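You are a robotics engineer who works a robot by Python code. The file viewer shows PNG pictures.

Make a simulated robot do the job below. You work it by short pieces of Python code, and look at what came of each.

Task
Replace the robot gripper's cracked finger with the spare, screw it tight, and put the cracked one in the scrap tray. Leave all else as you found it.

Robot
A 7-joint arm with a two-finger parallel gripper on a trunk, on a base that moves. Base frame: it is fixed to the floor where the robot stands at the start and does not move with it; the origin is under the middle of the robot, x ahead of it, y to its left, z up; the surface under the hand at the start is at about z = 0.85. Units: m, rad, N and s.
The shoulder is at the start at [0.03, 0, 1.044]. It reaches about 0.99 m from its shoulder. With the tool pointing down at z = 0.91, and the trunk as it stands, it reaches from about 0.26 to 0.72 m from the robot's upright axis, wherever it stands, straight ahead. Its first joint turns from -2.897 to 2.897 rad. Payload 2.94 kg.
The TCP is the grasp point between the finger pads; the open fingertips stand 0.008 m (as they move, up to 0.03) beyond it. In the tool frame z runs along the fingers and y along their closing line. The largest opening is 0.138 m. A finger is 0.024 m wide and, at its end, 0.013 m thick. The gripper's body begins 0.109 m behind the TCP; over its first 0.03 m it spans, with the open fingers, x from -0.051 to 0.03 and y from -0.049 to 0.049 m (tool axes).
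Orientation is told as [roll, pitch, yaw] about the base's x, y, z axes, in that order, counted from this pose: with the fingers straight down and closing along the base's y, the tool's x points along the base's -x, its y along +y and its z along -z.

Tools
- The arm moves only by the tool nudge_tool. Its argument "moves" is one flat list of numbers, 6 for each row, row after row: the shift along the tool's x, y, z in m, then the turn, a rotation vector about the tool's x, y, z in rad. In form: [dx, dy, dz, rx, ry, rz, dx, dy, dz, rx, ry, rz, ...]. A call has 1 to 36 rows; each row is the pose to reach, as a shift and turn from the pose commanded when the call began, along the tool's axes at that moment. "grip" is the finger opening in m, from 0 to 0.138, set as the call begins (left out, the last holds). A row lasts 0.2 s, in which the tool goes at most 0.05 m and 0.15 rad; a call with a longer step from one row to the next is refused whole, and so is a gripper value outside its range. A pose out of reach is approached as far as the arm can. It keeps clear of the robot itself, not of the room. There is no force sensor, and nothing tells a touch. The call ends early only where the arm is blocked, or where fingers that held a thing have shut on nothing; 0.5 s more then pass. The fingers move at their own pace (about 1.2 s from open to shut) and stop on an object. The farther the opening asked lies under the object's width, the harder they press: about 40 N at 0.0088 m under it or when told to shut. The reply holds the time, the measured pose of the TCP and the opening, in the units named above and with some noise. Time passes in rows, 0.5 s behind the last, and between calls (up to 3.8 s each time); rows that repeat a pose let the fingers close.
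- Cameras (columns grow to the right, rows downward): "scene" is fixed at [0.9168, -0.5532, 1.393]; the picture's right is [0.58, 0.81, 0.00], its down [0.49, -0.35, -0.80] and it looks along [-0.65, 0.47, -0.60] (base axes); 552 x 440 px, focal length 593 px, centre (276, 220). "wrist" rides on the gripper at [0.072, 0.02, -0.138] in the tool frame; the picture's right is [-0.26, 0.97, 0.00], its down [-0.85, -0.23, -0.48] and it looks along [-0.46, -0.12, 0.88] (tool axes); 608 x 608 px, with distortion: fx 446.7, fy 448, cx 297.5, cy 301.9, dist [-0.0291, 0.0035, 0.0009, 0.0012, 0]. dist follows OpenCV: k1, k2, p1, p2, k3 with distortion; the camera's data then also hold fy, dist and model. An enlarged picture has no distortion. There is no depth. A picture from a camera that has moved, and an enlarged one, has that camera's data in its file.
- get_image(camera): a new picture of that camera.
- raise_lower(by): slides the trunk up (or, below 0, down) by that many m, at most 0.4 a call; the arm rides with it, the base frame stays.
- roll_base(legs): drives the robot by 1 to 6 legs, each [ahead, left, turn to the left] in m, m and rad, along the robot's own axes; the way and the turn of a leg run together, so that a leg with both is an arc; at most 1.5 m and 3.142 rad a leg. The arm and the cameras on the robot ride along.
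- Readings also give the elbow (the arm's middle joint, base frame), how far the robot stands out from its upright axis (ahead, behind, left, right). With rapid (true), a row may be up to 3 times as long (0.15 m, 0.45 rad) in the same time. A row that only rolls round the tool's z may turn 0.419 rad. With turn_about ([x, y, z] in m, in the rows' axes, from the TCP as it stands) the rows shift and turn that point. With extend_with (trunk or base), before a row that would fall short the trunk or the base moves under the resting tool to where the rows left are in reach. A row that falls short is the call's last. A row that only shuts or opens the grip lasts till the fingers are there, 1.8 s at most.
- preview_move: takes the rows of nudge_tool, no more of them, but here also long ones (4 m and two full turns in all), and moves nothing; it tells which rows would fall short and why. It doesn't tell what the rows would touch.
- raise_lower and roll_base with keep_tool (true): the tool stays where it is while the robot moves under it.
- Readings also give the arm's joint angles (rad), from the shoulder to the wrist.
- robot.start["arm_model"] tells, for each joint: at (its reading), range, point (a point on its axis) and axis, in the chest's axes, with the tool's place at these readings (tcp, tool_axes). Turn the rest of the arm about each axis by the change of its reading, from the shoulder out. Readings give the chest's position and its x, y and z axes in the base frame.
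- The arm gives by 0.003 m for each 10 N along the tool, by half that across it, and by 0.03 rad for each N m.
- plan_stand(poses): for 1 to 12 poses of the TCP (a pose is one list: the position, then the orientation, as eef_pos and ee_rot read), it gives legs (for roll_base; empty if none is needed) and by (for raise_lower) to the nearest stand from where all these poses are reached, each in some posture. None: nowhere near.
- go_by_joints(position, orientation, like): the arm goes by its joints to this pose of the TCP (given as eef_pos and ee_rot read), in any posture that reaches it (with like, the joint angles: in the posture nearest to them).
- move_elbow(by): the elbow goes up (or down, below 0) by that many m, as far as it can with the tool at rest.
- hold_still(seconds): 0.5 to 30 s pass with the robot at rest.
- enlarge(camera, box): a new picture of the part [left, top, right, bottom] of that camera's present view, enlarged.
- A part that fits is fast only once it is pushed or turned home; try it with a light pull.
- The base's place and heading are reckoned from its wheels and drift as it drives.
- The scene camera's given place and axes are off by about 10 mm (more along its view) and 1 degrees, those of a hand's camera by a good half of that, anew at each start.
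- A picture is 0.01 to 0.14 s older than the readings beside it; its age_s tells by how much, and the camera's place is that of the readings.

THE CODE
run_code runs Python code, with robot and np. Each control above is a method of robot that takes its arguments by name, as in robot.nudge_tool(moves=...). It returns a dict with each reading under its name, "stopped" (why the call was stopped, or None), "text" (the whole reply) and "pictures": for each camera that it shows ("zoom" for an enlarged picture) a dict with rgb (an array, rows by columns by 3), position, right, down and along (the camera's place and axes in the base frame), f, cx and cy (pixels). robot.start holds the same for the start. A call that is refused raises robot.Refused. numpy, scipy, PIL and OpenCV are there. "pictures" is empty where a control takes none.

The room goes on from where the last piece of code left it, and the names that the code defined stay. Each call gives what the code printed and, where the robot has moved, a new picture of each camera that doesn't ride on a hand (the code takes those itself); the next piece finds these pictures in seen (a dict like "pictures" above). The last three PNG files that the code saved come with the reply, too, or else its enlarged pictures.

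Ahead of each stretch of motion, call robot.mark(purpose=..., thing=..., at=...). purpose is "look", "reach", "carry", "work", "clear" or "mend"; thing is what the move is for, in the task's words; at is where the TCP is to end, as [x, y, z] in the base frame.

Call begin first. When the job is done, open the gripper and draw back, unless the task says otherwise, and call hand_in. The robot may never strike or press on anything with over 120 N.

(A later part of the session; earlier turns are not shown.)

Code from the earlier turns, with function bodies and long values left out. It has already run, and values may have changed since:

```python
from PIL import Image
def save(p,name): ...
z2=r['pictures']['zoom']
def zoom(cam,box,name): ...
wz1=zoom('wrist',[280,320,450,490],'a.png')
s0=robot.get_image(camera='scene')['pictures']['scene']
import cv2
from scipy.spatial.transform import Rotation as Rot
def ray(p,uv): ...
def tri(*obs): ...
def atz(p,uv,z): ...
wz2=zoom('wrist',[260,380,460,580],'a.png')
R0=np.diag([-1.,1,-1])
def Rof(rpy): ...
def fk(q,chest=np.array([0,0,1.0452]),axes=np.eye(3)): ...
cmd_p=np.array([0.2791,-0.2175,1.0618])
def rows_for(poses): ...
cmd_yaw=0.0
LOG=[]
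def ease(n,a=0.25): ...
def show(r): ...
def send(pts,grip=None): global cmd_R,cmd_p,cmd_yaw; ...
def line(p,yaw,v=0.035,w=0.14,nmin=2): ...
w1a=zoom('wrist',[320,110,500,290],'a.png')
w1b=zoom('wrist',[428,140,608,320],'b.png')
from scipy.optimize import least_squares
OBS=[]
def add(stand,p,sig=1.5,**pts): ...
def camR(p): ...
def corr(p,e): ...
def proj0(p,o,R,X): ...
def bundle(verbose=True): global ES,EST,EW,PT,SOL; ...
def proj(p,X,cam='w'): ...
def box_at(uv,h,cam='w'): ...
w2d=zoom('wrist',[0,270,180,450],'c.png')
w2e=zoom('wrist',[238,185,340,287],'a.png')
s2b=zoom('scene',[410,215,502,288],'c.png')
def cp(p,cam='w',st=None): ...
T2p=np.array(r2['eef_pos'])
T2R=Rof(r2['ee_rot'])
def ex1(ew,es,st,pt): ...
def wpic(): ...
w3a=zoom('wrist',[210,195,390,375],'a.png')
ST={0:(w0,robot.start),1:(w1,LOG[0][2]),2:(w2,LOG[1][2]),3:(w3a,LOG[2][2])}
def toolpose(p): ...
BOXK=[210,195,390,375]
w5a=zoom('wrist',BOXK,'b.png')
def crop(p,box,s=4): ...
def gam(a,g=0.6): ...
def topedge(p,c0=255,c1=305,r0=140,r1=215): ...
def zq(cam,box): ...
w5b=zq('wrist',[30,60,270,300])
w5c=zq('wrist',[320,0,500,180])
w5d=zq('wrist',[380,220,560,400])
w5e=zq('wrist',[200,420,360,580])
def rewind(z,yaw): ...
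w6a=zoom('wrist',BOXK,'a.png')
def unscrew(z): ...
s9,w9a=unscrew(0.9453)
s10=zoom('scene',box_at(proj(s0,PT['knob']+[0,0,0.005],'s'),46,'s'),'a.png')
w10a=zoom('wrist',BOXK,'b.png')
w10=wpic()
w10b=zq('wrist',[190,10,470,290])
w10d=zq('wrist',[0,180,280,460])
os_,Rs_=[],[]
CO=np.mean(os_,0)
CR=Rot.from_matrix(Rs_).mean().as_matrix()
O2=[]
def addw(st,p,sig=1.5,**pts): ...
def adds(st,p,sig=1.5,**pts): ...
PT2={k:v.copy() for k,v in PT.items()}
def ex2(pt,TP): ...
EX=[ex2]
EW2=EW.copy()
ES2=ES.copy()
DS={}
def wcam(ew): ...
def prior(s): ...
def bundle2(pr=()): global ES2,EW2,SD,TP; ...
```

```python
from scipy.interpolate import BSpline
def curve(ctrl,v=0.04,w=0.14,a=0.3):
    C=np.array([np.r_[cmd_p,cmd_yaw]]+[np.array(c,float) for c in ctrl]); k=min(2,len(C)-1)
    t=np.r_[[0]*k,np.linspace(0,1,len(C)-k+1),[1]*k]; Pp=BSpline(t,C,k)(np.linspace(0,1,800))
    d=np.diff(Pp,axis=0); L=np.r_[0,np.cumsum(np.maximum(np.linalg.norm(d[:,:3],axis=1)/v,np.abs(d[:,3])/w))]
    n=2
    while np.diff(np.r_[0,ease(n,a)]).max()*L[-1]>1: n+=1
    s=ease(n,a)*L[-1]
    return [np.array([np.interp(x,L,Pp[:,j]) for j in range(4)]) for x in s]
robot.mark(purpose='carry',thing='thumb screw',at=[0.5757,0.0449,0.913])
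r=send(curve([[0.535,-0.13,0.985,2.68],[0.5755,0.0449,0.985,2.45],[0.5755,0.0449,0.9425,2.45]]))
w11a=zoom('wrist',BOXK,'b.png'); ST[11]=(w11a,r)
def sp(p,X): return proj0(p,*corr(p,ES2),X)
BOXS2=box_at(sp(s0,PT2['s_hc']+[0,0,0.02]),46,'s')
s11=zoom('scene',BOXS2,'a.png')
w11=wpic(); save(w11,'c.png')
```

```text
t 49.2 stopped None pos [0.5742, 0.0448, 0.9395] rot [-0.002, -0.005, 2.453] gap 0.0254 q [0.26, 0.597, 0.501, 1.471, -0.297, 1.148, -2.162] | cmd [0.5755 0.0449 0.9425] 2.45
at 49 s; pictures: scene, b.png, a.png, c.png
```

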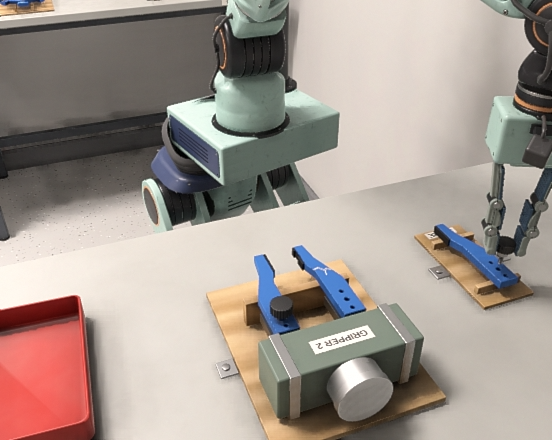

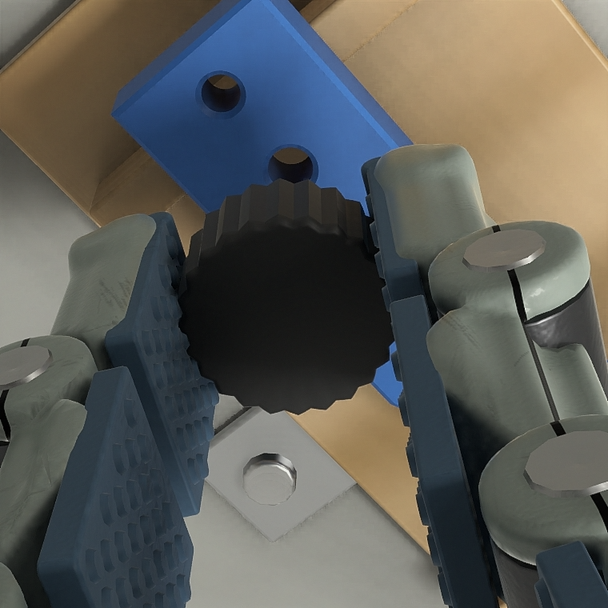

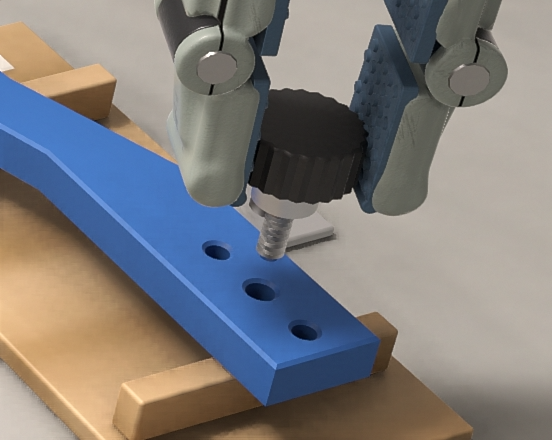

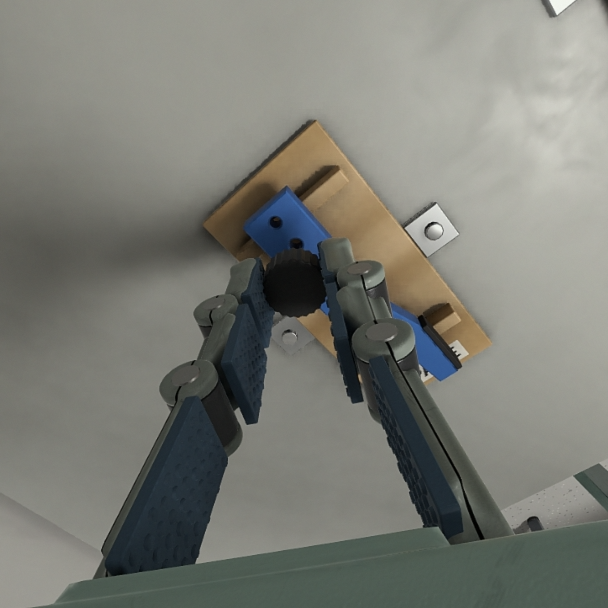

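```python
w11b=zq('wrist',[340,200,540,400]); w11c=zq('wrist',[238,170,340,272])
def grid(p,box,s=5,step=10,g=0.7):
    a=gam(crop(p,box,s),g).copy()
    for u in range((box[0]//step+1)*step,box[2],step):
        cv2.line(a,((u-box[0])*s,0),((u-box[0])*s,8),(255,255,0),1); cv2.putText(a,str(u),((u-box[0])*s-12,20),0,0.38,(255,255,0),1)
        for v in range((box[1]//step+1)*step,box[3],step): cv2.circle(a,((u-box[0])*s,(v-box[1])*s),1,(255,255,0),-1)
    for v in range((box[1]//step+1)*step,box[3],step): cv2.putText(a,str(v),(0,(v-box[1])*s+4),0,0.38,(255,255,0),1)
    return a
Image.fromarray(np.hstack([grid(s11,[190,195,330,355],4),grid(s10,[200,225,330,385],4)])).save('a.png')
save(w11b,'b.png');save(w11c,'c.png')
```

```text
at 49 s; pictures: a.png, b.png, c.png
```

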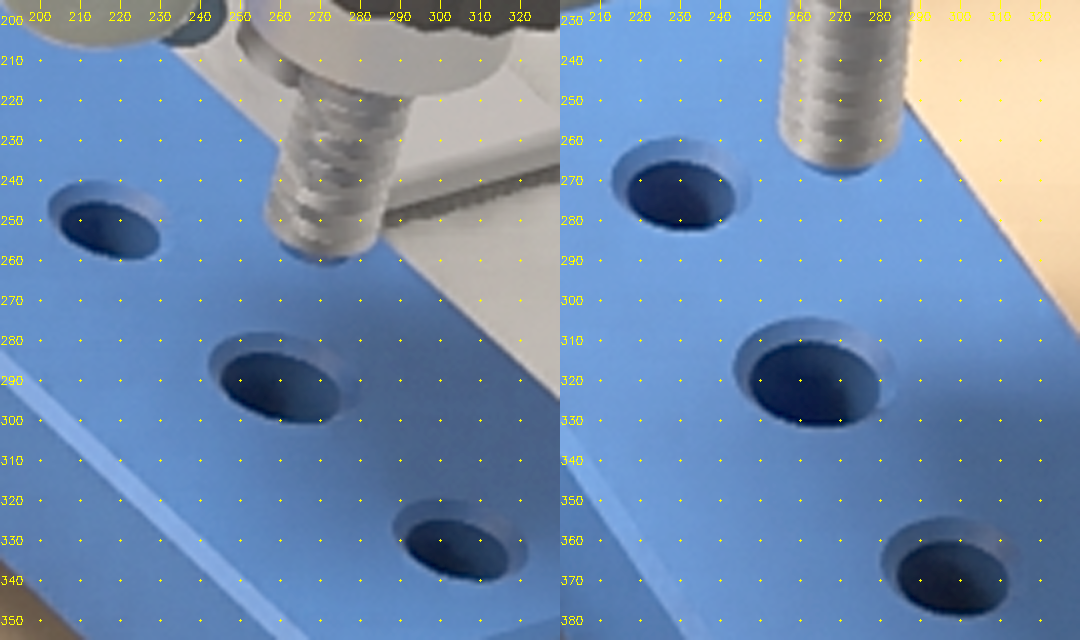

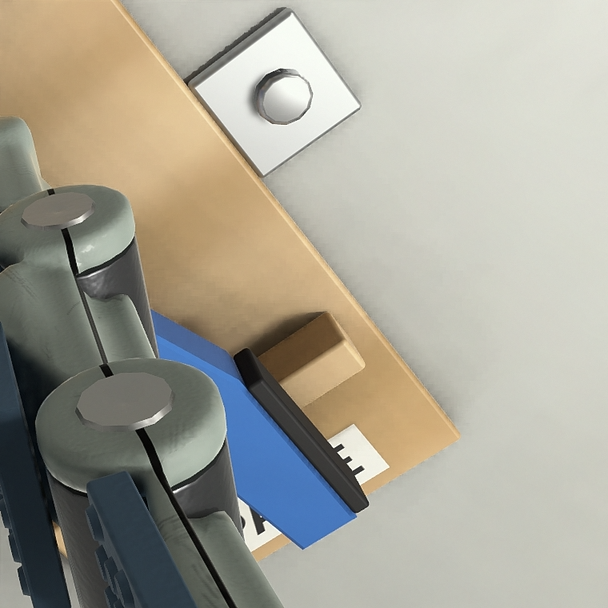

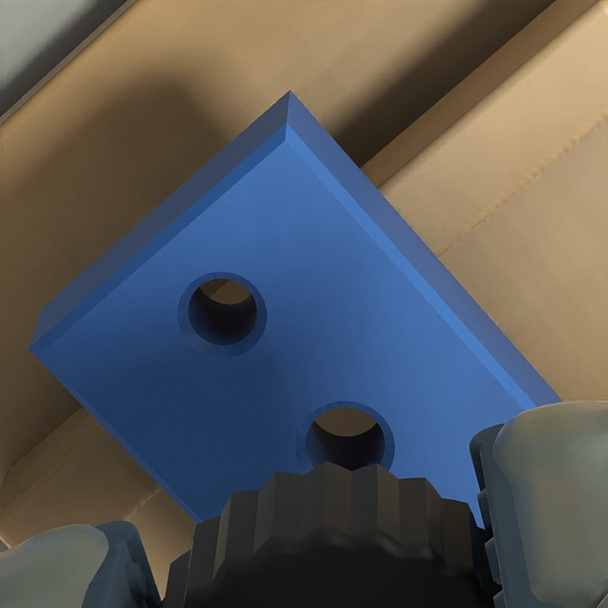

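```python
O2[:]=[o for o in O2 if not(o[1] is s10)]
adds(10,s10,1,hn=(230.5,271),hc=(263.5,318),hf=(298,366.5),T_tip=(269.7,260)); adds(10,s10,2,T_knob=(282,116))
adds(11,s11,1,s_hn=(217.7,250),s_hc=(260.5,289.5),s_hf=(305,330),T_tip=(270.5,253.5))
addw(11,w11a,T_knob=(288,319),bolt4=(270,483)); addw(11,w11c,s_hf=(222.5,314),s_hc=(345,448))
addw(11,w11b,bolt3=(287,100),sl1=(390,467),sl2=(353,423),stipo=(303,548),stipi=(353,518))
bundle2(['hc','s_hn','s_hc','s_hf','stipo','T_knob','T_tip'])
tip=TP[11][0]+TP[11][1]@PT2['T_tip']; print('tool',TP[11][0],'tip',tip,'need',PT2['s_hc']-tip)
tip=TP[9][0]+TP[9][1]@PT2['T_tip']; print('check stand 9 (shank leaning in hole)',PT2['hc']-tip)
```

```text
EW [ 0.0022 -0.     -0.0068  0.0008 -0.002  -0.0079] [0.0011 0.0011 0.0015 0.0003 0.0003 0.0006]
ES [ 0.032  -0.0156 -0.0105  0.0022  0.0029  0.0066] [0.0015 0.0016 0.0013 0.0012 0.0011 0.0014]
rms 0.7884464786598662 [('tipi', 'w', 0, array([ 2.6, -0.6])), ('bolt2', 'w', 0, array([1.4, 2.9])), ('b2', 's', None, array([-2.7, -0.9])), ('tipi', 'w', 2, array([ 3.4, -0.8])), ('b2', 'w', 10, array([-2.8,  0.2])), ('stipo', 'w', 10, array([3.2, 0.3]))]
hc [ 0.528  -0.182   0.9056] [0.0002 0.0002 0.0005]
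s_hn [0.561  0.0479 0.8782] [0.0005 0.0005 0.0006]
s_hc [0.5757 0.0444 0.8782] [0.0005 0.0004 0.0006]
s_hf [0.5904 0.0409 0.8782] [0.0005 0.0004 0.0006]
stipo [0.4595 0.0634 0.8778] [0.0005 0.0005 0.0007]
T_knob [ 0.0001 -0.0002  0.0151] [0.0004 0.0002 0.0007]
T_tip [ 0.0001 -0.0002  0.0514] [0.0006 0.0003 0.0007]
tool [0.575  0.0447 0.9393] tip [0.5752 0.045  0.8879] need [ 0.0005 -0.0007 -0.0098]
check stand 9 (shank leaning in hole) [-0.0009 -0.0001  0.0083]
at 49 s; pictures: none, as the robot has not moved
```

```python
r=send(curve([[0.5757,0.0443,0.937,2.45],[0.5757,0.0443,0.9275,2.45]],v=0.004))
w12a=zoom('wrist',BOXK,'b.png'); ST[12]=(w12a,r)
s12=zoom('scene',BOXS2,'a.png')
```

```text
t 50.4 stopped None pos [0.5758, 0.0448, 0.9262] rot [-0.002, -0.004, 2.453] gap 0.0254 q [0.257, 0.613, 0.496, 1.485, -0.304, 1.121, -2.157] | cmd [0.5757 0.0443 0.9275] 2.45
at 50 s; pictures: scene, b.png, a.png
```

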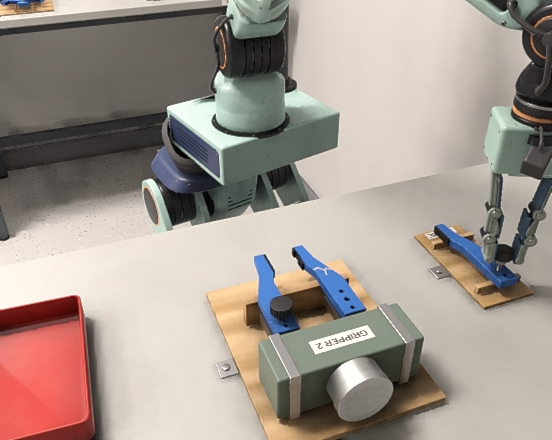

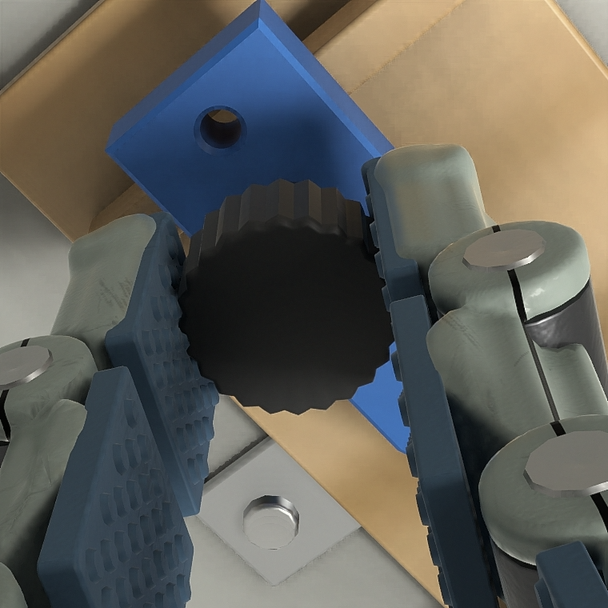

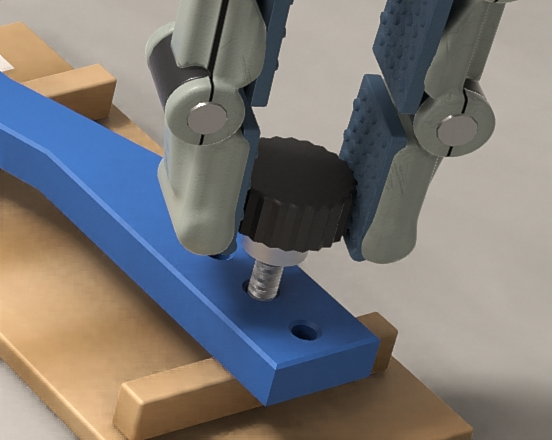

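```python
r=send(line([0.5755,0.0440,0.9152],2.45,v=0.005))
s13=zoom('scene',BOXS2,'a.png')
YF=np.pi-0.234; U=np.array([np.cos(-0.234),np.sin(-0.234),0]); V=np.array([-U[1],U[0],0])
G=PT2['hc']-0.028*U; G[2]=0.926; print(G)
if not r['stopped'] and r['eef_pos'][2]<0.917:
    robot.mark(purpose='clear',thing='thumb screw',at=[0.5755,0.044,0.95])
    r=send([np.r_[cmd_p,cmd_yaw]],grip=0.046)
    robot.mark(purpose='reach',thing='cracked finger',at=list(G))
    r=send(curve([[0.5755,0.044,0.975,2.45],[G[0],G[1],0.99,YF],[G[0],G[1],0.953,YF]]))
    w13=wpic(); save(w13,'b.png'); ST[13]=(w13,r)
    BOXF=[190,130,390,330]
    w13a=zoom('wrist',BOXF,'c.png')
```

```text
t 51.6 stopped None pos [0.575, 0.044, 0.9165] rot [-0.002, -0.004, 2.453] gap 0.0254 q [0.255, 0.625, 0.49, 1.501, -0.312, 1.094, -2.152] | cmd [0.5755 0.044  0.9152] 2.45
[ 0.5008 -0.1755  0.926 ]
t 52.1 stopped None pos [0.5749, 0.044, 0.9164] rot [-0.002, -0.004, 2.453] gap 0.0461 q [0.255, 0.625, 0.49, 1.501, -0.312, 1.093, -2.152] | cmd [0.5755 0.044  0.9152] 2.45
t 54.3 stopped None pos [0.5025, -0.1749, 0.952] rot [-0.006, -0.001, 2.904] gap 0.0461 q [0.838, 0.496, 0.648, 1.639, -0.318, 1.117, -3.012] | cmd [ 0.5008 -0.1755  0.953 ] 2.9076
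at 54 s; pictures: scene, a.png, b.png, c.png
```

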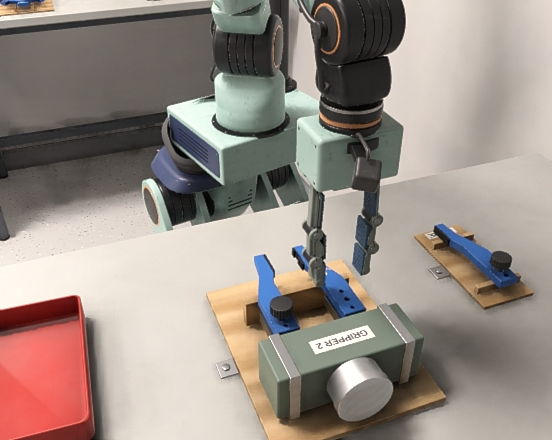

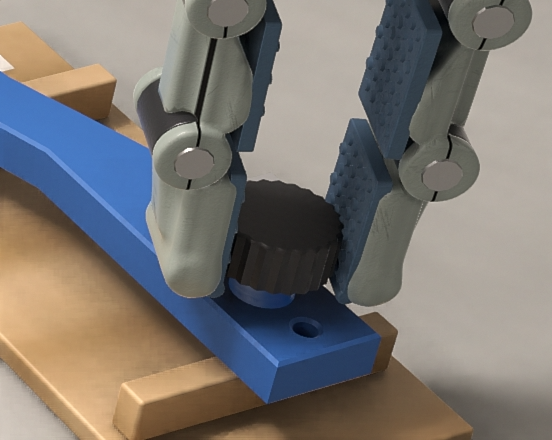

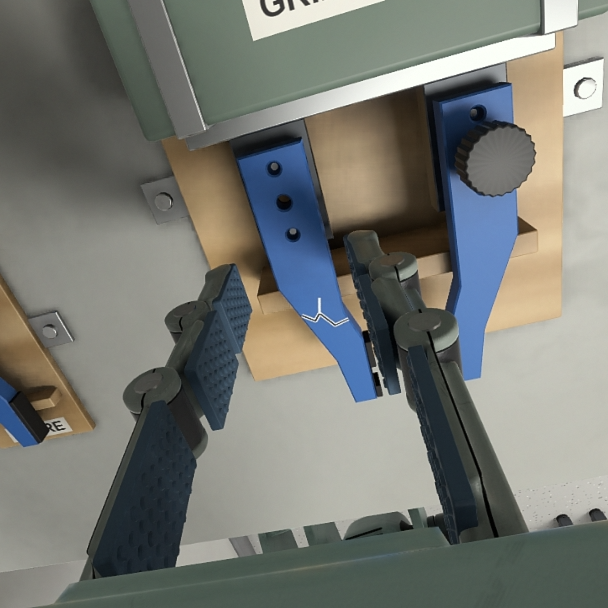

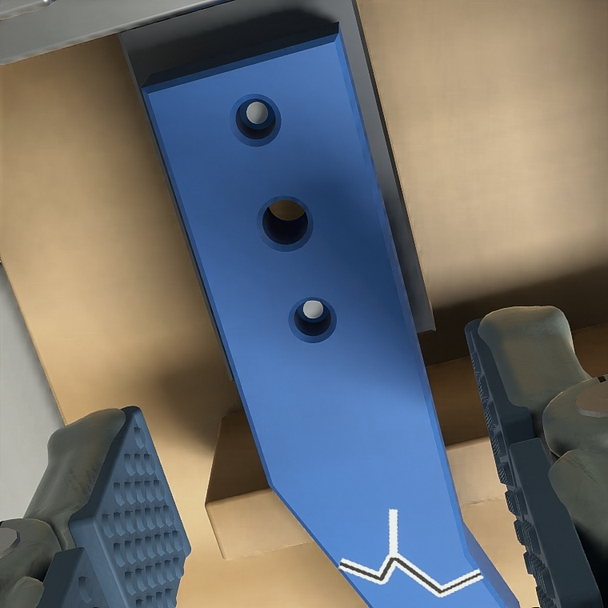

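```python
w13b=zoom('wrist',[225,130,345,250],'a.png')
BOXS3=box_at(sp(s0,PT2['hc']-0.01*U),46,'s')
s14=zoom('scene',BOXS3,'b.png')
s14b=zoom('scene',BOXS2,'c.png')
addw(13,w13a,hf=(256.5,120),hc=(285,223.5),hn=(312.5,320),crk=(394,559),crk2=(393,510),crk3=(441,591),bend=(274,488))
addw(13,w13,1,lab2=(253.5,41),knobg=(500,160),bolt1=(587,89),bolt2=(163,202),bolt3=(50,333),tipo=(357,401),hfg=(478,114))
bundle2(['hn','hc','hf'])
def cw(p,s):
    co,cr=wcam(EW2); R=TP[s][1]@cr; q=dict(p); q.update(position=TP[s][0]+TP[s][1]@co,right=R[:,0],down=R[:,1],along=R[:,2]); return q
def cs(p):
    o,R=corr(p,ES2); q=dict(p); q.update(position=o,right=R[:,0],down=R[:,1],along=R[:,2]); return q
def pj(q,X): return proj0(q,q['position'],camR(q),X)
def loc(X): d=X-PT2['hc']; return np.array([d@U,d@V,d[2]])
print('tool',TP[13][0],loc(TP[13][0]),Rot.from_matrix(TP[13][1]@R0).as_euler('xyz'))
print('pin far',[loc(tri((cw(w13a,13),(257,112)),(cw(w10a,10),(249,62)),(cw(w5a,5),(191,184)),(cw(w2e,2),(288,166)))[0])])
print('pin near',[loc(tri((cw(w13a,13),(313,309)),(cw(w1a,1),(320,282)))[0])])
X,e=tri((cw(w11c,11),(290,91)),(cs(s11),(267,405))); print('spare bottom corner',X-PT2['s_hc'],e)
X,e=tri((cw(w13a,13),(436,330)),(cs(s10),(125,352))); print('jaw corner',loc(X),e)
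X,e=tri((cw(w13a,13),(432,332)),(cs(s10),(128,303))); print('jaw top corner',loc(X),e)
X,e=tri((cw(w10a,10),(165,212)),(cs(s10),(361,204))); print('pad tip',TP[10][1].T@(X-TP[10][0]),e)
for uv in [(142,90),(338,37),(271,488),(465,522)]: print(loc(atz(cw(w13a,13),uv,PT2['hc'][2]-0.001)))
```

```text
EW [ 0.002   0.0001 -0.0068  0.0008 -0.002  -0.0079] [0.0011 0.0011 0.0014 0.0003 0.0003 0.0006]
ES [ 0.0321 -0.0154 -0.0106  0.0021  0.003   0.0067] [0.0015 0.0016 0.0013 0.0012 0.0011 0.0014]
rms 0.8017131161635181 [('tipi', 'w', 0, array([ 2.6, -0.6])), ('bolt2', 'w', 0, array([1.4, 2.8])), ('b2', 's', None, array([-2.7, -0.9])), ('bolt1', 'w', 1, array([-2.7,  1.7])), ('tipi', 'w', 2, array([ 3.3, -1. ])), ('hc', 'w', 10, array([-2.8,  1.4])), ('b2', 'w', 10, array([-2.8,  0.2])), ('stipo', 'w', 10, array([3.2, 0.3]))]
hn [ 0.5135 -0.1785  0.9057] [0.0002 0.0002 0.0005]
hc [ 0.5281 -0.182   0.9057] [0.0002 0.0002 0.0005]
hf [ 0.5427 -0.1855  0.9057] [0.0003 0.0002 0.0005]
tool [ 0.5026 -0.1747  0.9521] [-0.0265  0.0012  0.0464] [-0.0059 -0.0008  2.9048]
pin far [array([ 0.0153,  0.0001, -0.0042])]
pin near [array([-0.0148,  0.0001, -0.0044])]
spare bottom corner [ 0.0194 -0.0189 -0.0106] [0.0001, 0.0001]
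jaw corner [-0.0318 -0.0155 -0.0307] [0.0014, 0.0014]
jaw top corner [-0.0264 -0.0164 -0.013 ] [0.0002, 0.0002]
pad tip [ 0.0114 -0.0133  0.0296] [0.0001, 0.0001]
[ 0.0228  0.0141 -0.001 ]
[ 0.0225 -0.0137 -0.001 ]
[-0.0407  0.014  -0.001 ]
[-0.0546 -0.0145 -0.001 ]
at 54 s; pictures: a.png, b.png, c.png
```

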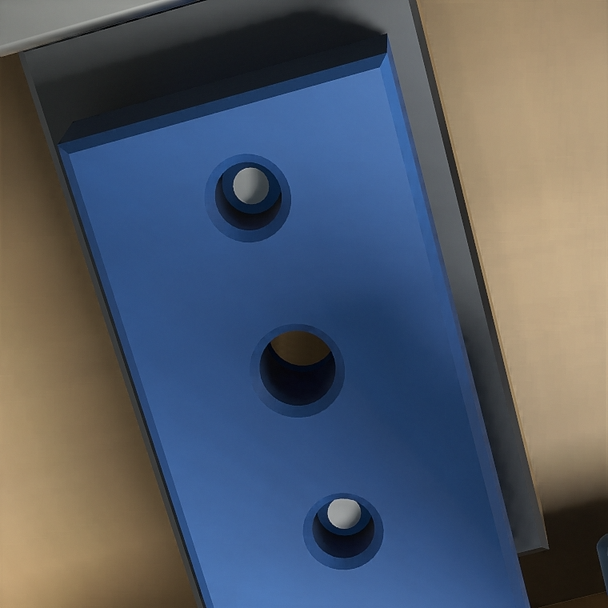

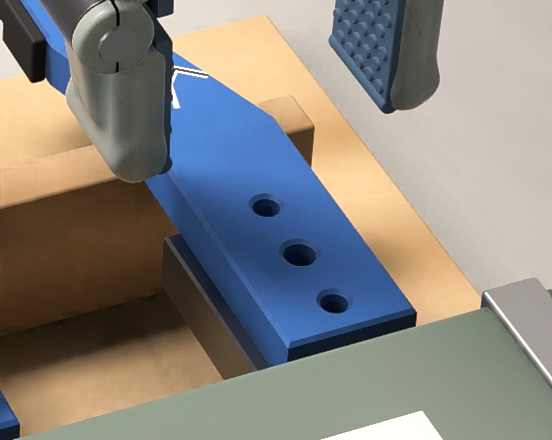

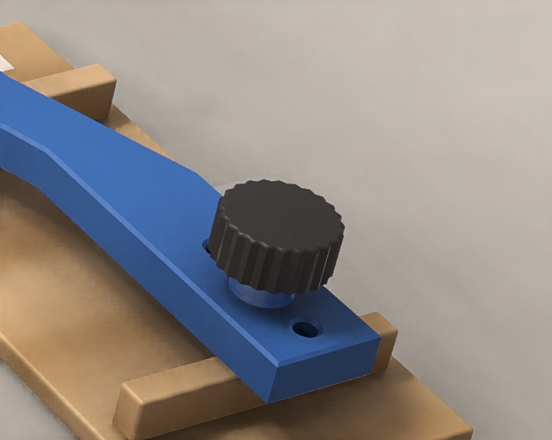

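```python
def pnp(p_list,r_):
    """tool pose from wrist observations of known points; p_list: [(pic,{name:uv})]"""
    a,A=toolpose(p_list[0][0]); b=np.array(r_['eef_pos']);B=Rof(r_['ee_rot']); p0=0.3*a+0.7*b; Rm=Rot.from_matrix([A,B]).mean().as_matrix(); co,cr=wcam(EW2)
    def res(x):
        R=Rot.from_rotvec(x[:3]).as_matrix()@Rm; t=p0+x[3:]; o=[x/np.r_[[0.001]*3,[0.0005]*3]]
        for p,d in p_list:
            for n,uv in d.items(): o.append(proj0(p,t+R@co,R@cr,PT2[n])-uv)
        return np.concatenate(o)
    S=least_squares(res,np.zeros(6),x_scale=0.001); x=S.x
    return p0+x[3:],Rot.from_rotvec(x[:3]).as_matrix()@Rm,S.fun[6:]
r=send(curve([[0.5003,-0.1758,0.942,YF],[0.5003,-0.1758,0.9262,YF]],v=0.009))
w14a=zoom('wrist',BOXF,'a.png'); ST[14]=(w14a,r)
s15=zoom('scene',BOXS3,'b.png')
print(loc(prior(14)[0]))
```

```text
t 55.3 stopped None pos [0.5001, -0.1769, 0.9251] rot [-0.004, 0.001, 2.903] gap 0.0461 q [0.874, 0.543, 0.696, 1.676, -0.384, 1.065, -2.965] | cmd [ 0.5003 -0.1758  0.9262] 2.9076
[-0.0279 -0.0012  0.0195]
at 55 s; pictures: scene, a.png, b.png
```

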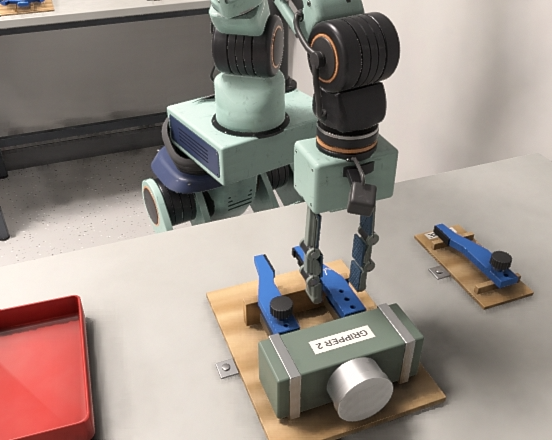

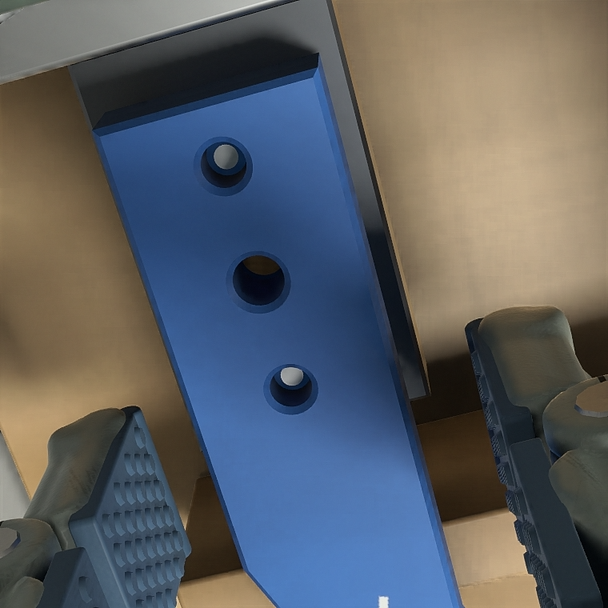

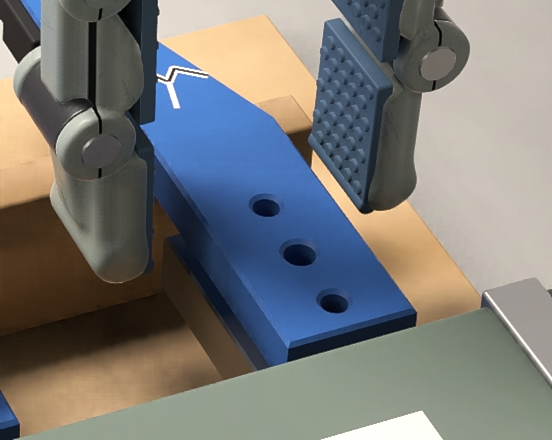

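```python
t,R,e=pnp([(w14a,dict(hf=(223.5,166),hc=(258.5,282),hn=(291,389),crk2=(383.5,597),bend=(247,571)))],r)
tipc=t+R@np.array([0,0,0.025]); print(loc(t),loc(tipc),e, Rot.from_matrix(R@R0).as_euler('xyz'))
d=-loc(tipc)[1]*V*0.7
robot.mark(purpose='reach',thing='cracked finger',at=list(cmd_p+d))
r=send([np.r_[cmd_p+d,YF]],grip=0.016)
w15a=zoom('wrist',BOXF,'a.png'); ST[15]=(w15a,r); w15=wpic(); w15b=zq('wrist',[280,330,440,490])
s16=zoom('scene',BOXS3,'b.png'); SEAT=cmd_p.copy()
```

```text
[-0.0274 -0.001   0.0196] [-0.0274 -0.0009 -0.0054] [-0.5193 -0.4768 -0.1185 -0.1602 -0.3023  0.2663 -0.05   -0.2294  0.9311  0.4846] [-0.004   0.0004  2.9037]
t 56.1 stopped None pos [0.5014, -0.1753, 0.9258] rot [-0.004, 0.001, 2.903] gap 0.028 q [0.873, 0.541, 0.696, 1.679, -0.384, 1.065, -2.962] | cmd [ 0.5004 -0.1752  0.9262] 2.9076
at 56 s; pictures: scene, a.png, b.png
```

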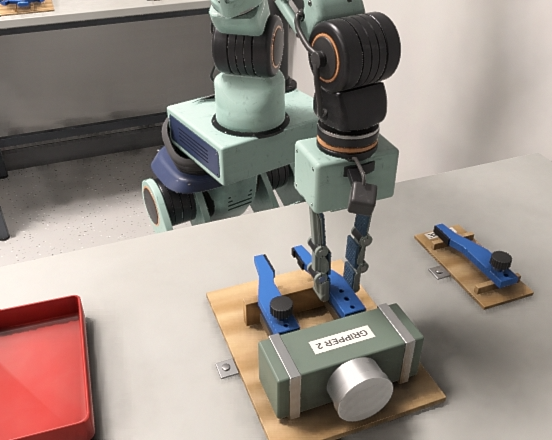

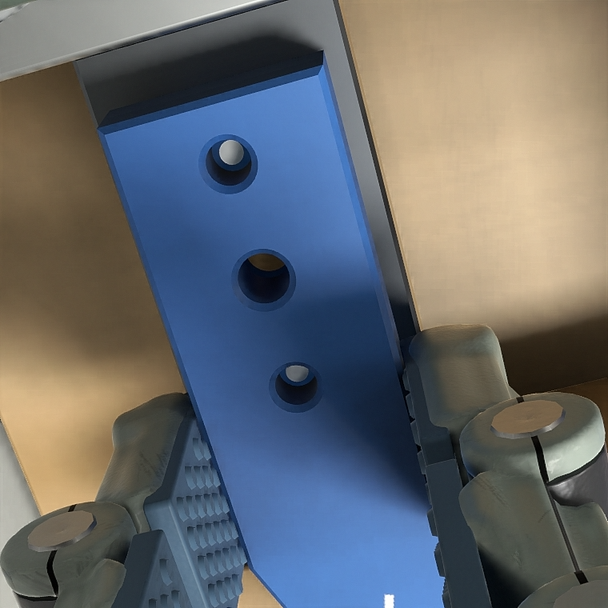

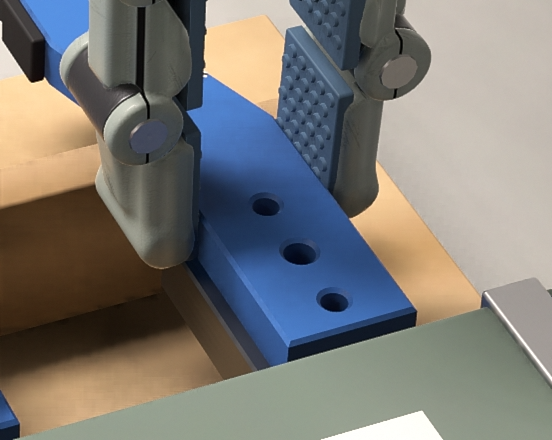

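```python
X,e=tri((cw(w11b,11),(361,108)),(cs(s2b),(110,324))); print(X,e,loc(X))
for h in (0.002,0.003,0.004): print(h,pj(cs(s2b),X-[0,0,h]))
X,e=tri((cw(w2d,2),(335,500)),(cs(s2b),(25,146)),(cw(w5e,5),(519,320))); print('board foot',X,e)
PARK=SEAT+0.1235*V
robot.mark(purpose='carry',thing='cracked finger',at=[float(PARK[0]),float(PARK[1]),0.879])
r=send(line(SEAT+[0,0,0.018],YF,v=0.004))
w16a=zoom('wrist',BOXF,'a.png'); ST[16]=(w16a,r); w16=wpic(); w16b=zq('wrist',[280,330,440,490])
s17=zoom('scene',BOXS3,'b.png')
```

```text
[ 0.5003 -0.004   0.85  ] [0.0, 0.0] [-0.0683  0.1668 -0.0557]
0.002 [108.62   330.4147]
0.003 [108.0031 333.6834]
0.004 [107.387  336.9477]
board foot [0.4331 0.0371 0.8451] [0.0006, 0.0011, 0.0008]
t 57.6 stopped None pos [0.5009, -0.1733, 0.9425] rot [-0.004, 0.001, 2.903] gap 0.028 q [0.88, 0.52, 0.707, 1.655, -0.365, 1.105, -2.974] | cmd [ 0.5004 -0.1752  0.9442] 2.9076
at 58 s; pictures: scene, a.png, b.png
```

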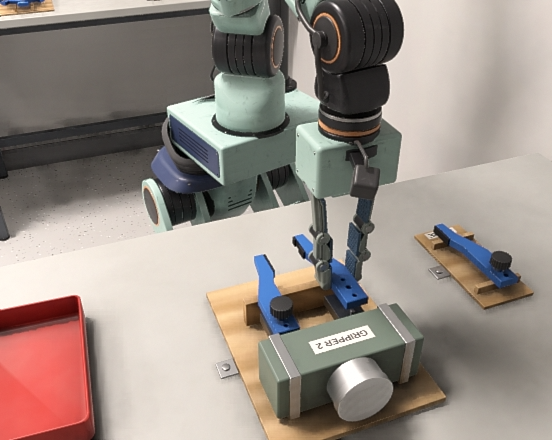

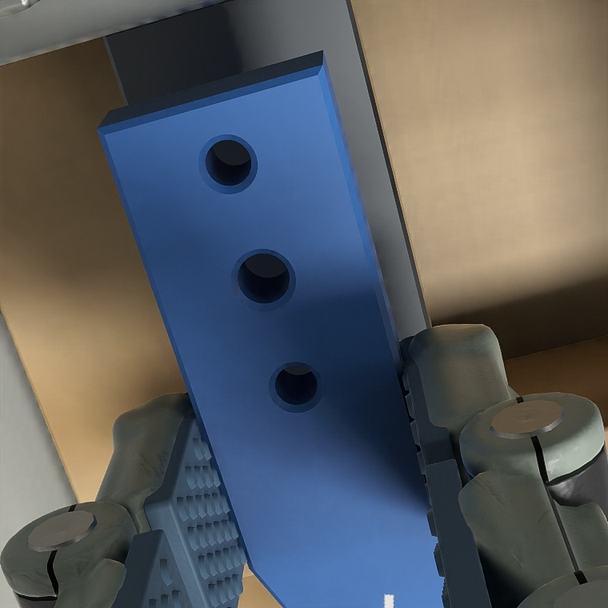

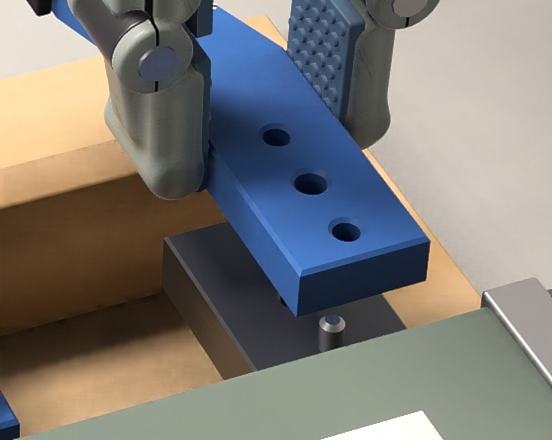

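```python
pts=curve([[SEAT[0]+0.005,SEAT[1]+0.02,0.955,YF],[PARK[0],PARK[1],0.955,YF],[PARK[0],PARK[1],0.886,YF]],v=0.035)
pts+=[np.r_[PARK[:2],z,YF] for z in (0.882,0.8798)]
r=send(pts)
w17a=zoom('wrist',BOXF,'a.png'); ST[17]=(w17a,r); w17=wpic(); save(w17,'c.png')
BOXS4=box_at(sp(s0,np.r_[PARK[:2],0.86]),60,'s')
s18=zoom('scene',BOXS4,'b.png'); s19=zq('scene',BOXS3)
```

```text
t 59.6 stopped stopped in row 7: the held thing left the tool; the commanded pose is now the measured one pos [0.5309, -0.0551, 0.8901] rot [-0.002, 0.0, 2.902] gap 0.0161 q [0.618, 0.593, 0.688, 1.714, -0.435, 0.991, -2.677] | cmd [ 0.5291 -0.0551  0.8798] 2.9076
clock: 59.6
eef_pos: [0.5309, -0.0551, 0.8901]
ee_rot: [-0.002, 0.0, 2.902]
finger_gap: 0.0161
joint angles: [0.618, 0.593, 0.688, 1.714, -0.435, 0.991, -2.677]
elbow: [0.2251, -0.1127, 1.3266]
joints allow a turn about the tool's z of: [6.283, -0.698]
trunk travel left (down, up): [-0.265, 0.189]
robot x, y, heading: [0.0017, 0.0029, -0.003]
stands out: [0.62, 0.283, 0.283, 0.283]
chest position: [-0.0, 0.0003, 1.0449]
chest axes: [[1.0, 0.0, 0.0001], [0.0, 1.0, 0.0], [-0.0001, 0.0, 1.0]]
stopped in row 7: the held thing left the tool; the commanded pose is now the measured one
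at 60 s; pictures: scene, a.png, c.png, b.png
```

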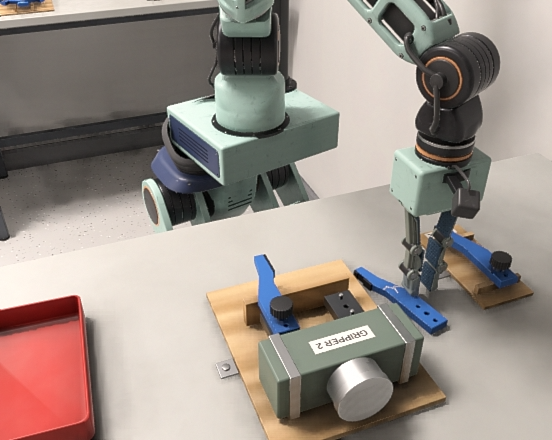

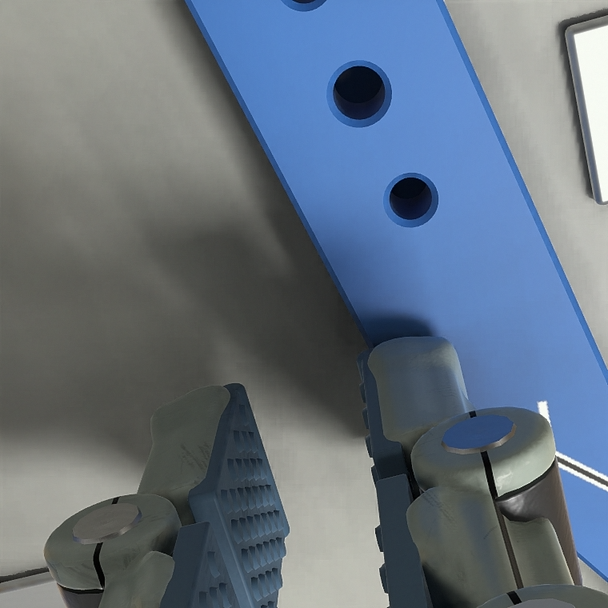

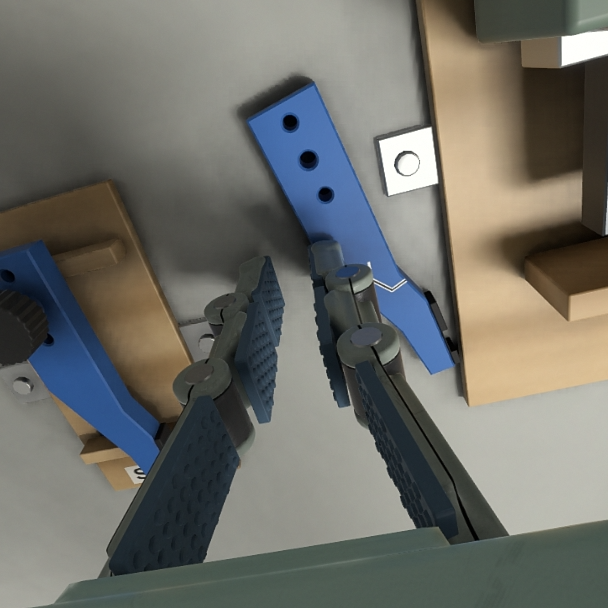

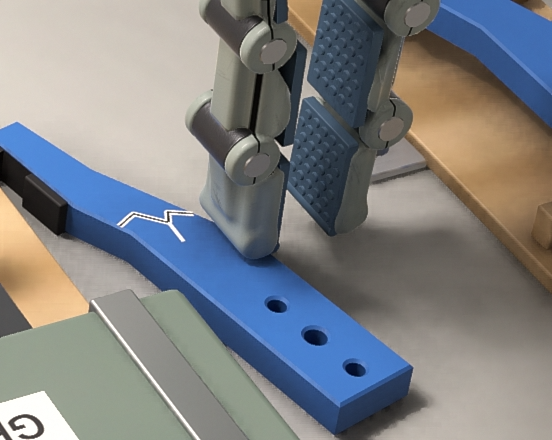

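```python
print([loc(p[:3]).round(3).tolist() for p in pts])
for n,a,b in [('rail corner',(cw(w1b,1),(255,93)),(cw(wz2,0),(529,250))),('bar near',(cw(w1a,1),(160,37)),(cw(wz1,0),(565,240))),('bar far',(cw(w1a,1),(222,68)),(cw(wz1,0),(563,277))),('body',(cw(w1b,1),(378,93)),(cw(wz2,0),(568,320)))]:
    X,e=tri(a,b); print(n,loc(X),e)
def ct(p):
    co,cr=wcam(EW2); q=dict(p); q.update(position=co,right=cr[:,0],down=cr[:,1],along=cr[:,2]); return q
def atx(p,uv,x):
    o,d=ray(ct(p),uv); return o+d*(x-o[0])/d[0]
print('loaded pivots',atx(w15a,(527,415),0.0131),atx(w15a,(61,529),0.0131),'tips',atx(w15a,(400,341),0.0117))
print('unloaded 16 pivots',atx(w17a,(478,432),0.0131),atx(w17a,(106,520),0.0131),'tips',atx(w17a,(358,352),0.0117),atx(w17a,(240,383),0.0117))
t,R,e=pnp([(w17,dict(bolt2=(408,165),bolt4=(21,387),b2=(470,405)))],r); TP[17]=(t,R); print(t,e)
Z=0.859
ch=[atz(cw(w17,17),(290.5,123),Z),atz(cw(w17a,17),(359,94),Z),atz(cw(w17a,17),(411,200),Z)]
print(ch,[tri((cw(w17a,17),a),(cs(s18),b)) for a,b in [((359,94),(314,335)),((411,200),(275,304)),((543,402),(184,241))]])
d=np.abs(w15a['rgb'].astype(int)-w16a['rgb'].astype(int)).astype(np.uint8); Image.fromarray(gam(d,0.6)).save('a.png')
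save(s19,'b.png'); w17b=zoom('wrist',[0,220,200,420],'c.png')
```

```text
[[-0.028, 0.012, 0.043], [-0.028, 0.038, 0.048], [-0.028, 0.069, 0.049], [-0.028, 0.099, 0.043], [-0.028, 0.118, 0.019], [-0.028, 0.123, -0.008], [-0.028, 0.124, -0.02], [-0.028, 0.124, -0.024], [-0.028, 0.124, -0.026]]
rail corner [ 0.0301  0.0341 -0.0065] [0.0, 0.0]
bar near [-0.059   0.0282 -0.0117] [0.0009, 0.0009]
bar far [-0.047   0.0281 -0.0112] [0.0002, 0.0002]
body [0.041  0.0423 0.0119] [0.0004, 0.0004]
loaded pivots [ 0.0131  0.0271 -0.0066] [ 0.0131 -0.0275 -0.0074] tips [0.0117 0.0139 0.0289]
unloaded 16 pivots [ 0.0131  0.0214 -0.0079] [ 0.0131 -0.022  -0.0079] tips [0.0117 0.0081 0.0287] [ 0.0117 -0.0087  0.028 ]
[ 0.5303 -0.0548  0.8902] [-0.2354 -0.8728  1.1864  1.2312 -1.0604  1.433 ]
[array([ 0.5843, -0.0817,  0.859 ]), array([ 0.5694, -0.0811,  0.859 ]), array([ 0.5543, -0.0808,  0.859 ])] [(array([ 0.5693, -0.0814,  0.8604]), [0.0004, 0.0004]), (array([ 0.5542, -0.0811,  0.8601]), [0.0004, 0.0004]), (array([ 0.5208, -0.0844,  0.8609]), [0.0001, 0.0001])]
at 60 s; pictures: a.png, b.png, c.png
```

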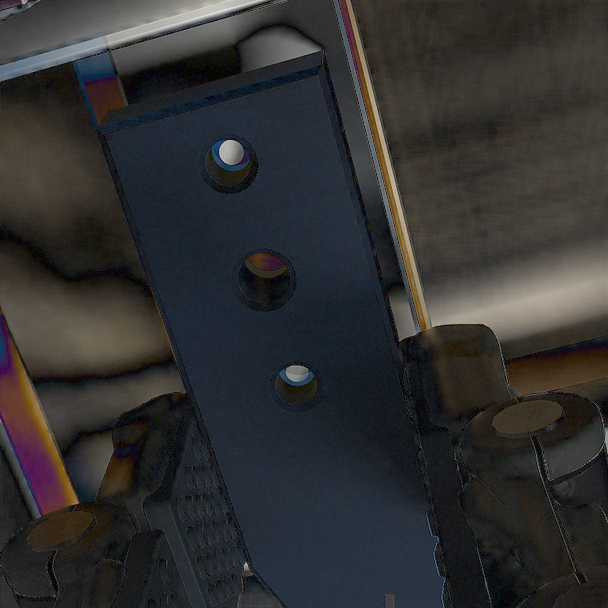

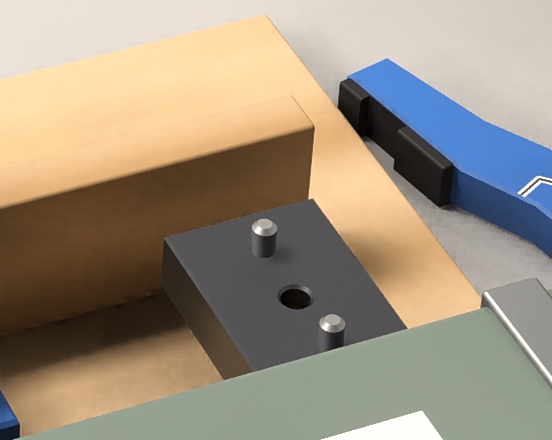

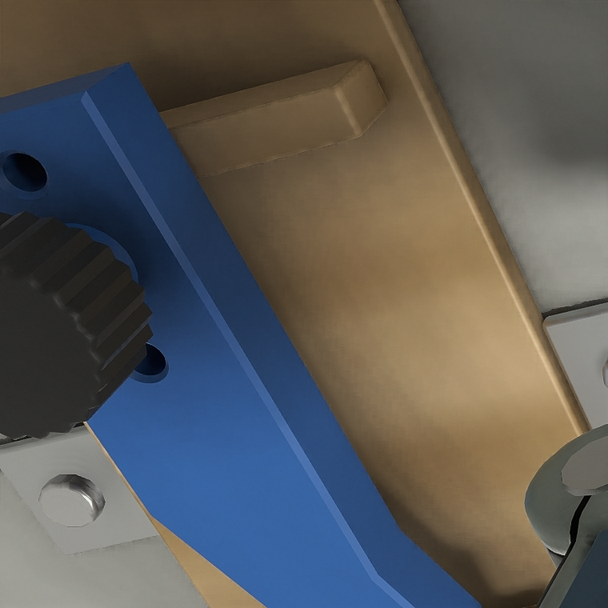

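```python
cmd_p=(np.array(r['eef_pos'])+t)/2; cmd_yaw=2.902; cmd_R=Rof([-0.002,0,2.902])
def send(pts,grip=None):
    global cmd_p,cmd_yaw,cmd_R
    rows=[]; tilt=np.linalg.norm(cmd_R[:2,2])>1e-6
    for q in pts:
        rv=list(Rot.from_matrix(cmd_R.T@Rof([0,0,q[3]])).as_rotvec()) if tilt else [0,0,-(q[3]-cmd_yaw)]
        rows+=list(cmd_R.T@(np.array(q[:3])-cmd_p))+rv
    kw={} if grip is None else dict(grip=grip)
    r=robot.nudge_tool(moves=[float(x) for x in rows],**kw)
    cmd_p=np.array(pts[-1][:3],float); cmd_yaw=float(pts[-1][3]); cmd_R=Rof([0,0,cmd_yaw])
    LOG.append((cmd_p.copy(),cmd_yaw,{k:v for k,v in r.items() if k!='pictures'}))
    show(r)
    if r['stopped']: print(r['text'])
    return r
GS=PT2['s_hc']-0.029*U+[0,0,0.0175]; print(GS)
robot.mark(purpose='reach',thing='spare finger',at=list(GS))
pts=[np.r_[cmd_p+[0,0,0.008],cmd_yaw]]
keep=cmd_p.copy(); cmd_p=pts[0][:3].copy()
pts+=curve([[cmd_p[0],cmd_p[1],0.945,YF],[GS[0],GS[1],0.955,YF],[GS[0],GS[1],0.922,YF]],v=0.03); cmd_p=keep
r=send(pts,grip=0.046)
w18a=zoom('wrist',BOXF,'a.png'); ST[18]=(w18a,r); w18=wpic(); save(w18,'c.png')
s20=zoom('scene',BOXS2,'b.png')
```

```text
[0.5475 0.0511 0.8957]
t 61.6 stopped None pos [0.5476, 0.0514, 0.9188] rot [0.0, -0.004, 2.913] gap 0.046 q [0.407, 0.6, 0.714, 1.614, -0.429, 1.094, -2.491] | cmd [0.5475 0.0511 0.922 ] 2.9076
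at 62 s; pictures: scene, a.png, c.png, b.png
```

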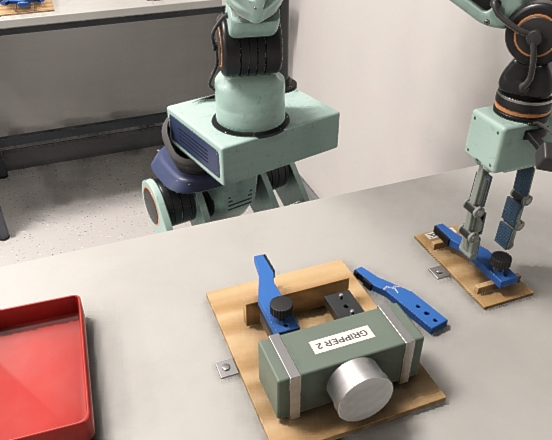

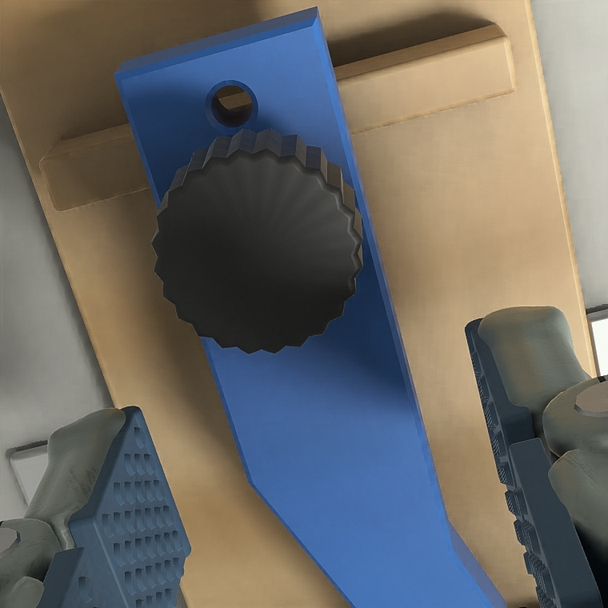

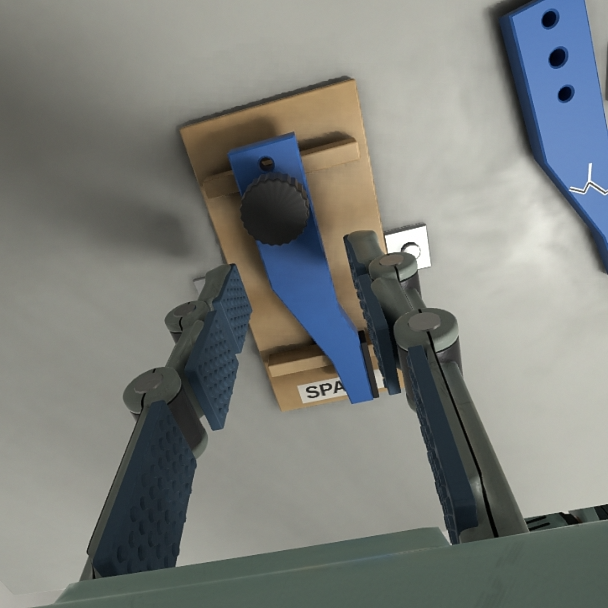

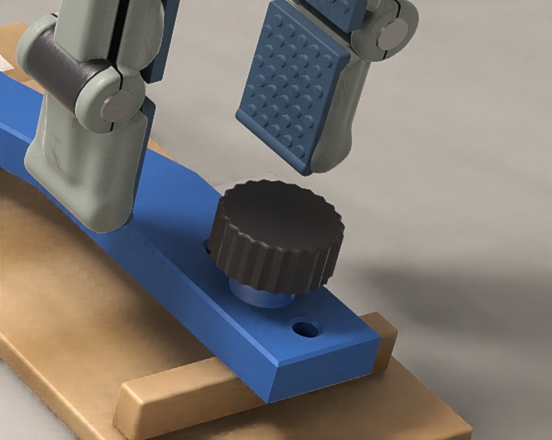

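```python
zt=PT2['hc'][2]
FM=dict(hf=np.array([0.015,0,0]),hc=np.zeros(3),hn=np.array([-0.015,0,0]))
for n,uv in dict(c1=(142,90),c2=(338,37),bo=(271,488),bi=(465,522)).items(): FM[n]=loc(atz(cw(w13a,13),uv,zt-0.001))
FM['tipo']=loc(PT2['tipo'])
def fitf(obs,x0,tiltsig=0.003,zprior=None):
    def res(x):
        R=Rot.from_euler('xyz',x[3:]).as_matrix(); o=[x[3:5]/tiltsig]
        if zprior: o.append([(x[2]-zprior[0])/zprior[1]])
        for q,d in obs:
            for n,uv in d.items(): o.append(pj(q,x[:3]+R@FM[n])-uv)
        return np.concatenate(o)
    S=least_squares(res,x0,x_scale=0.001); return S.x,S.fun
TP[18]=prior(18)
x,e=fitf([(cw(w18a,18),dict(hf=(231.5,106),c1=(114,75),c2=(319,20),bo=(249,483),bi=(451,523))),(cw(w18,18),dict(tipo=(352,403)))],np.r_[PT2['s_hc'],0,0,-0.234],zprior=(0.8782,0.0005))
print(x,e.round(1),TP[18][0])
Us=np.array([np.cos(x[5]),np.sin(x[5]),0]); GS=x[:3]-0.029*Us+[0,0,0.0175]; print(GS)
YS=np.pi+x[5]-0.004
robot.mark(purpose='reach',thing='spare finger',at=list(GS))
r=send(curve([[GS[0],GS[1],0.912,YS],[GS[0],GS[1],GS[2]+0.0005,YS]],v=0.008))
w19a=zoom('wrist',BOXF,'a.png'); ST[19]=(w19a,r); w19=wpic()
s21=zoom('scene',BOXS2,'b.png')
```

```text
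[ 0.5766  0.0453  0.8782 -0.0017 -0.0015 -0.2298] [-0.6 -0.5 -0.   1.2  0.   0.8 -0.9 -1.5 -0.3  0.9  3.  -1.6 -1.9  0.   0.8] [0.5472 0.0516 0.9194]
[0.5483 0.0519 0.8957]
t 63.0 stopped None pos [0.5477, 0.0521, 0.8962] rot [0.0, -0.003, 2.913] gap 0.046 q [0.393, 0.634, 0.695, 1.635, -0.454, 1.042, -2.473] | cmd [0.5483 0.0519 0.8962] 2.9078
at 63 s; pictures: scene, a.png, b.png
```

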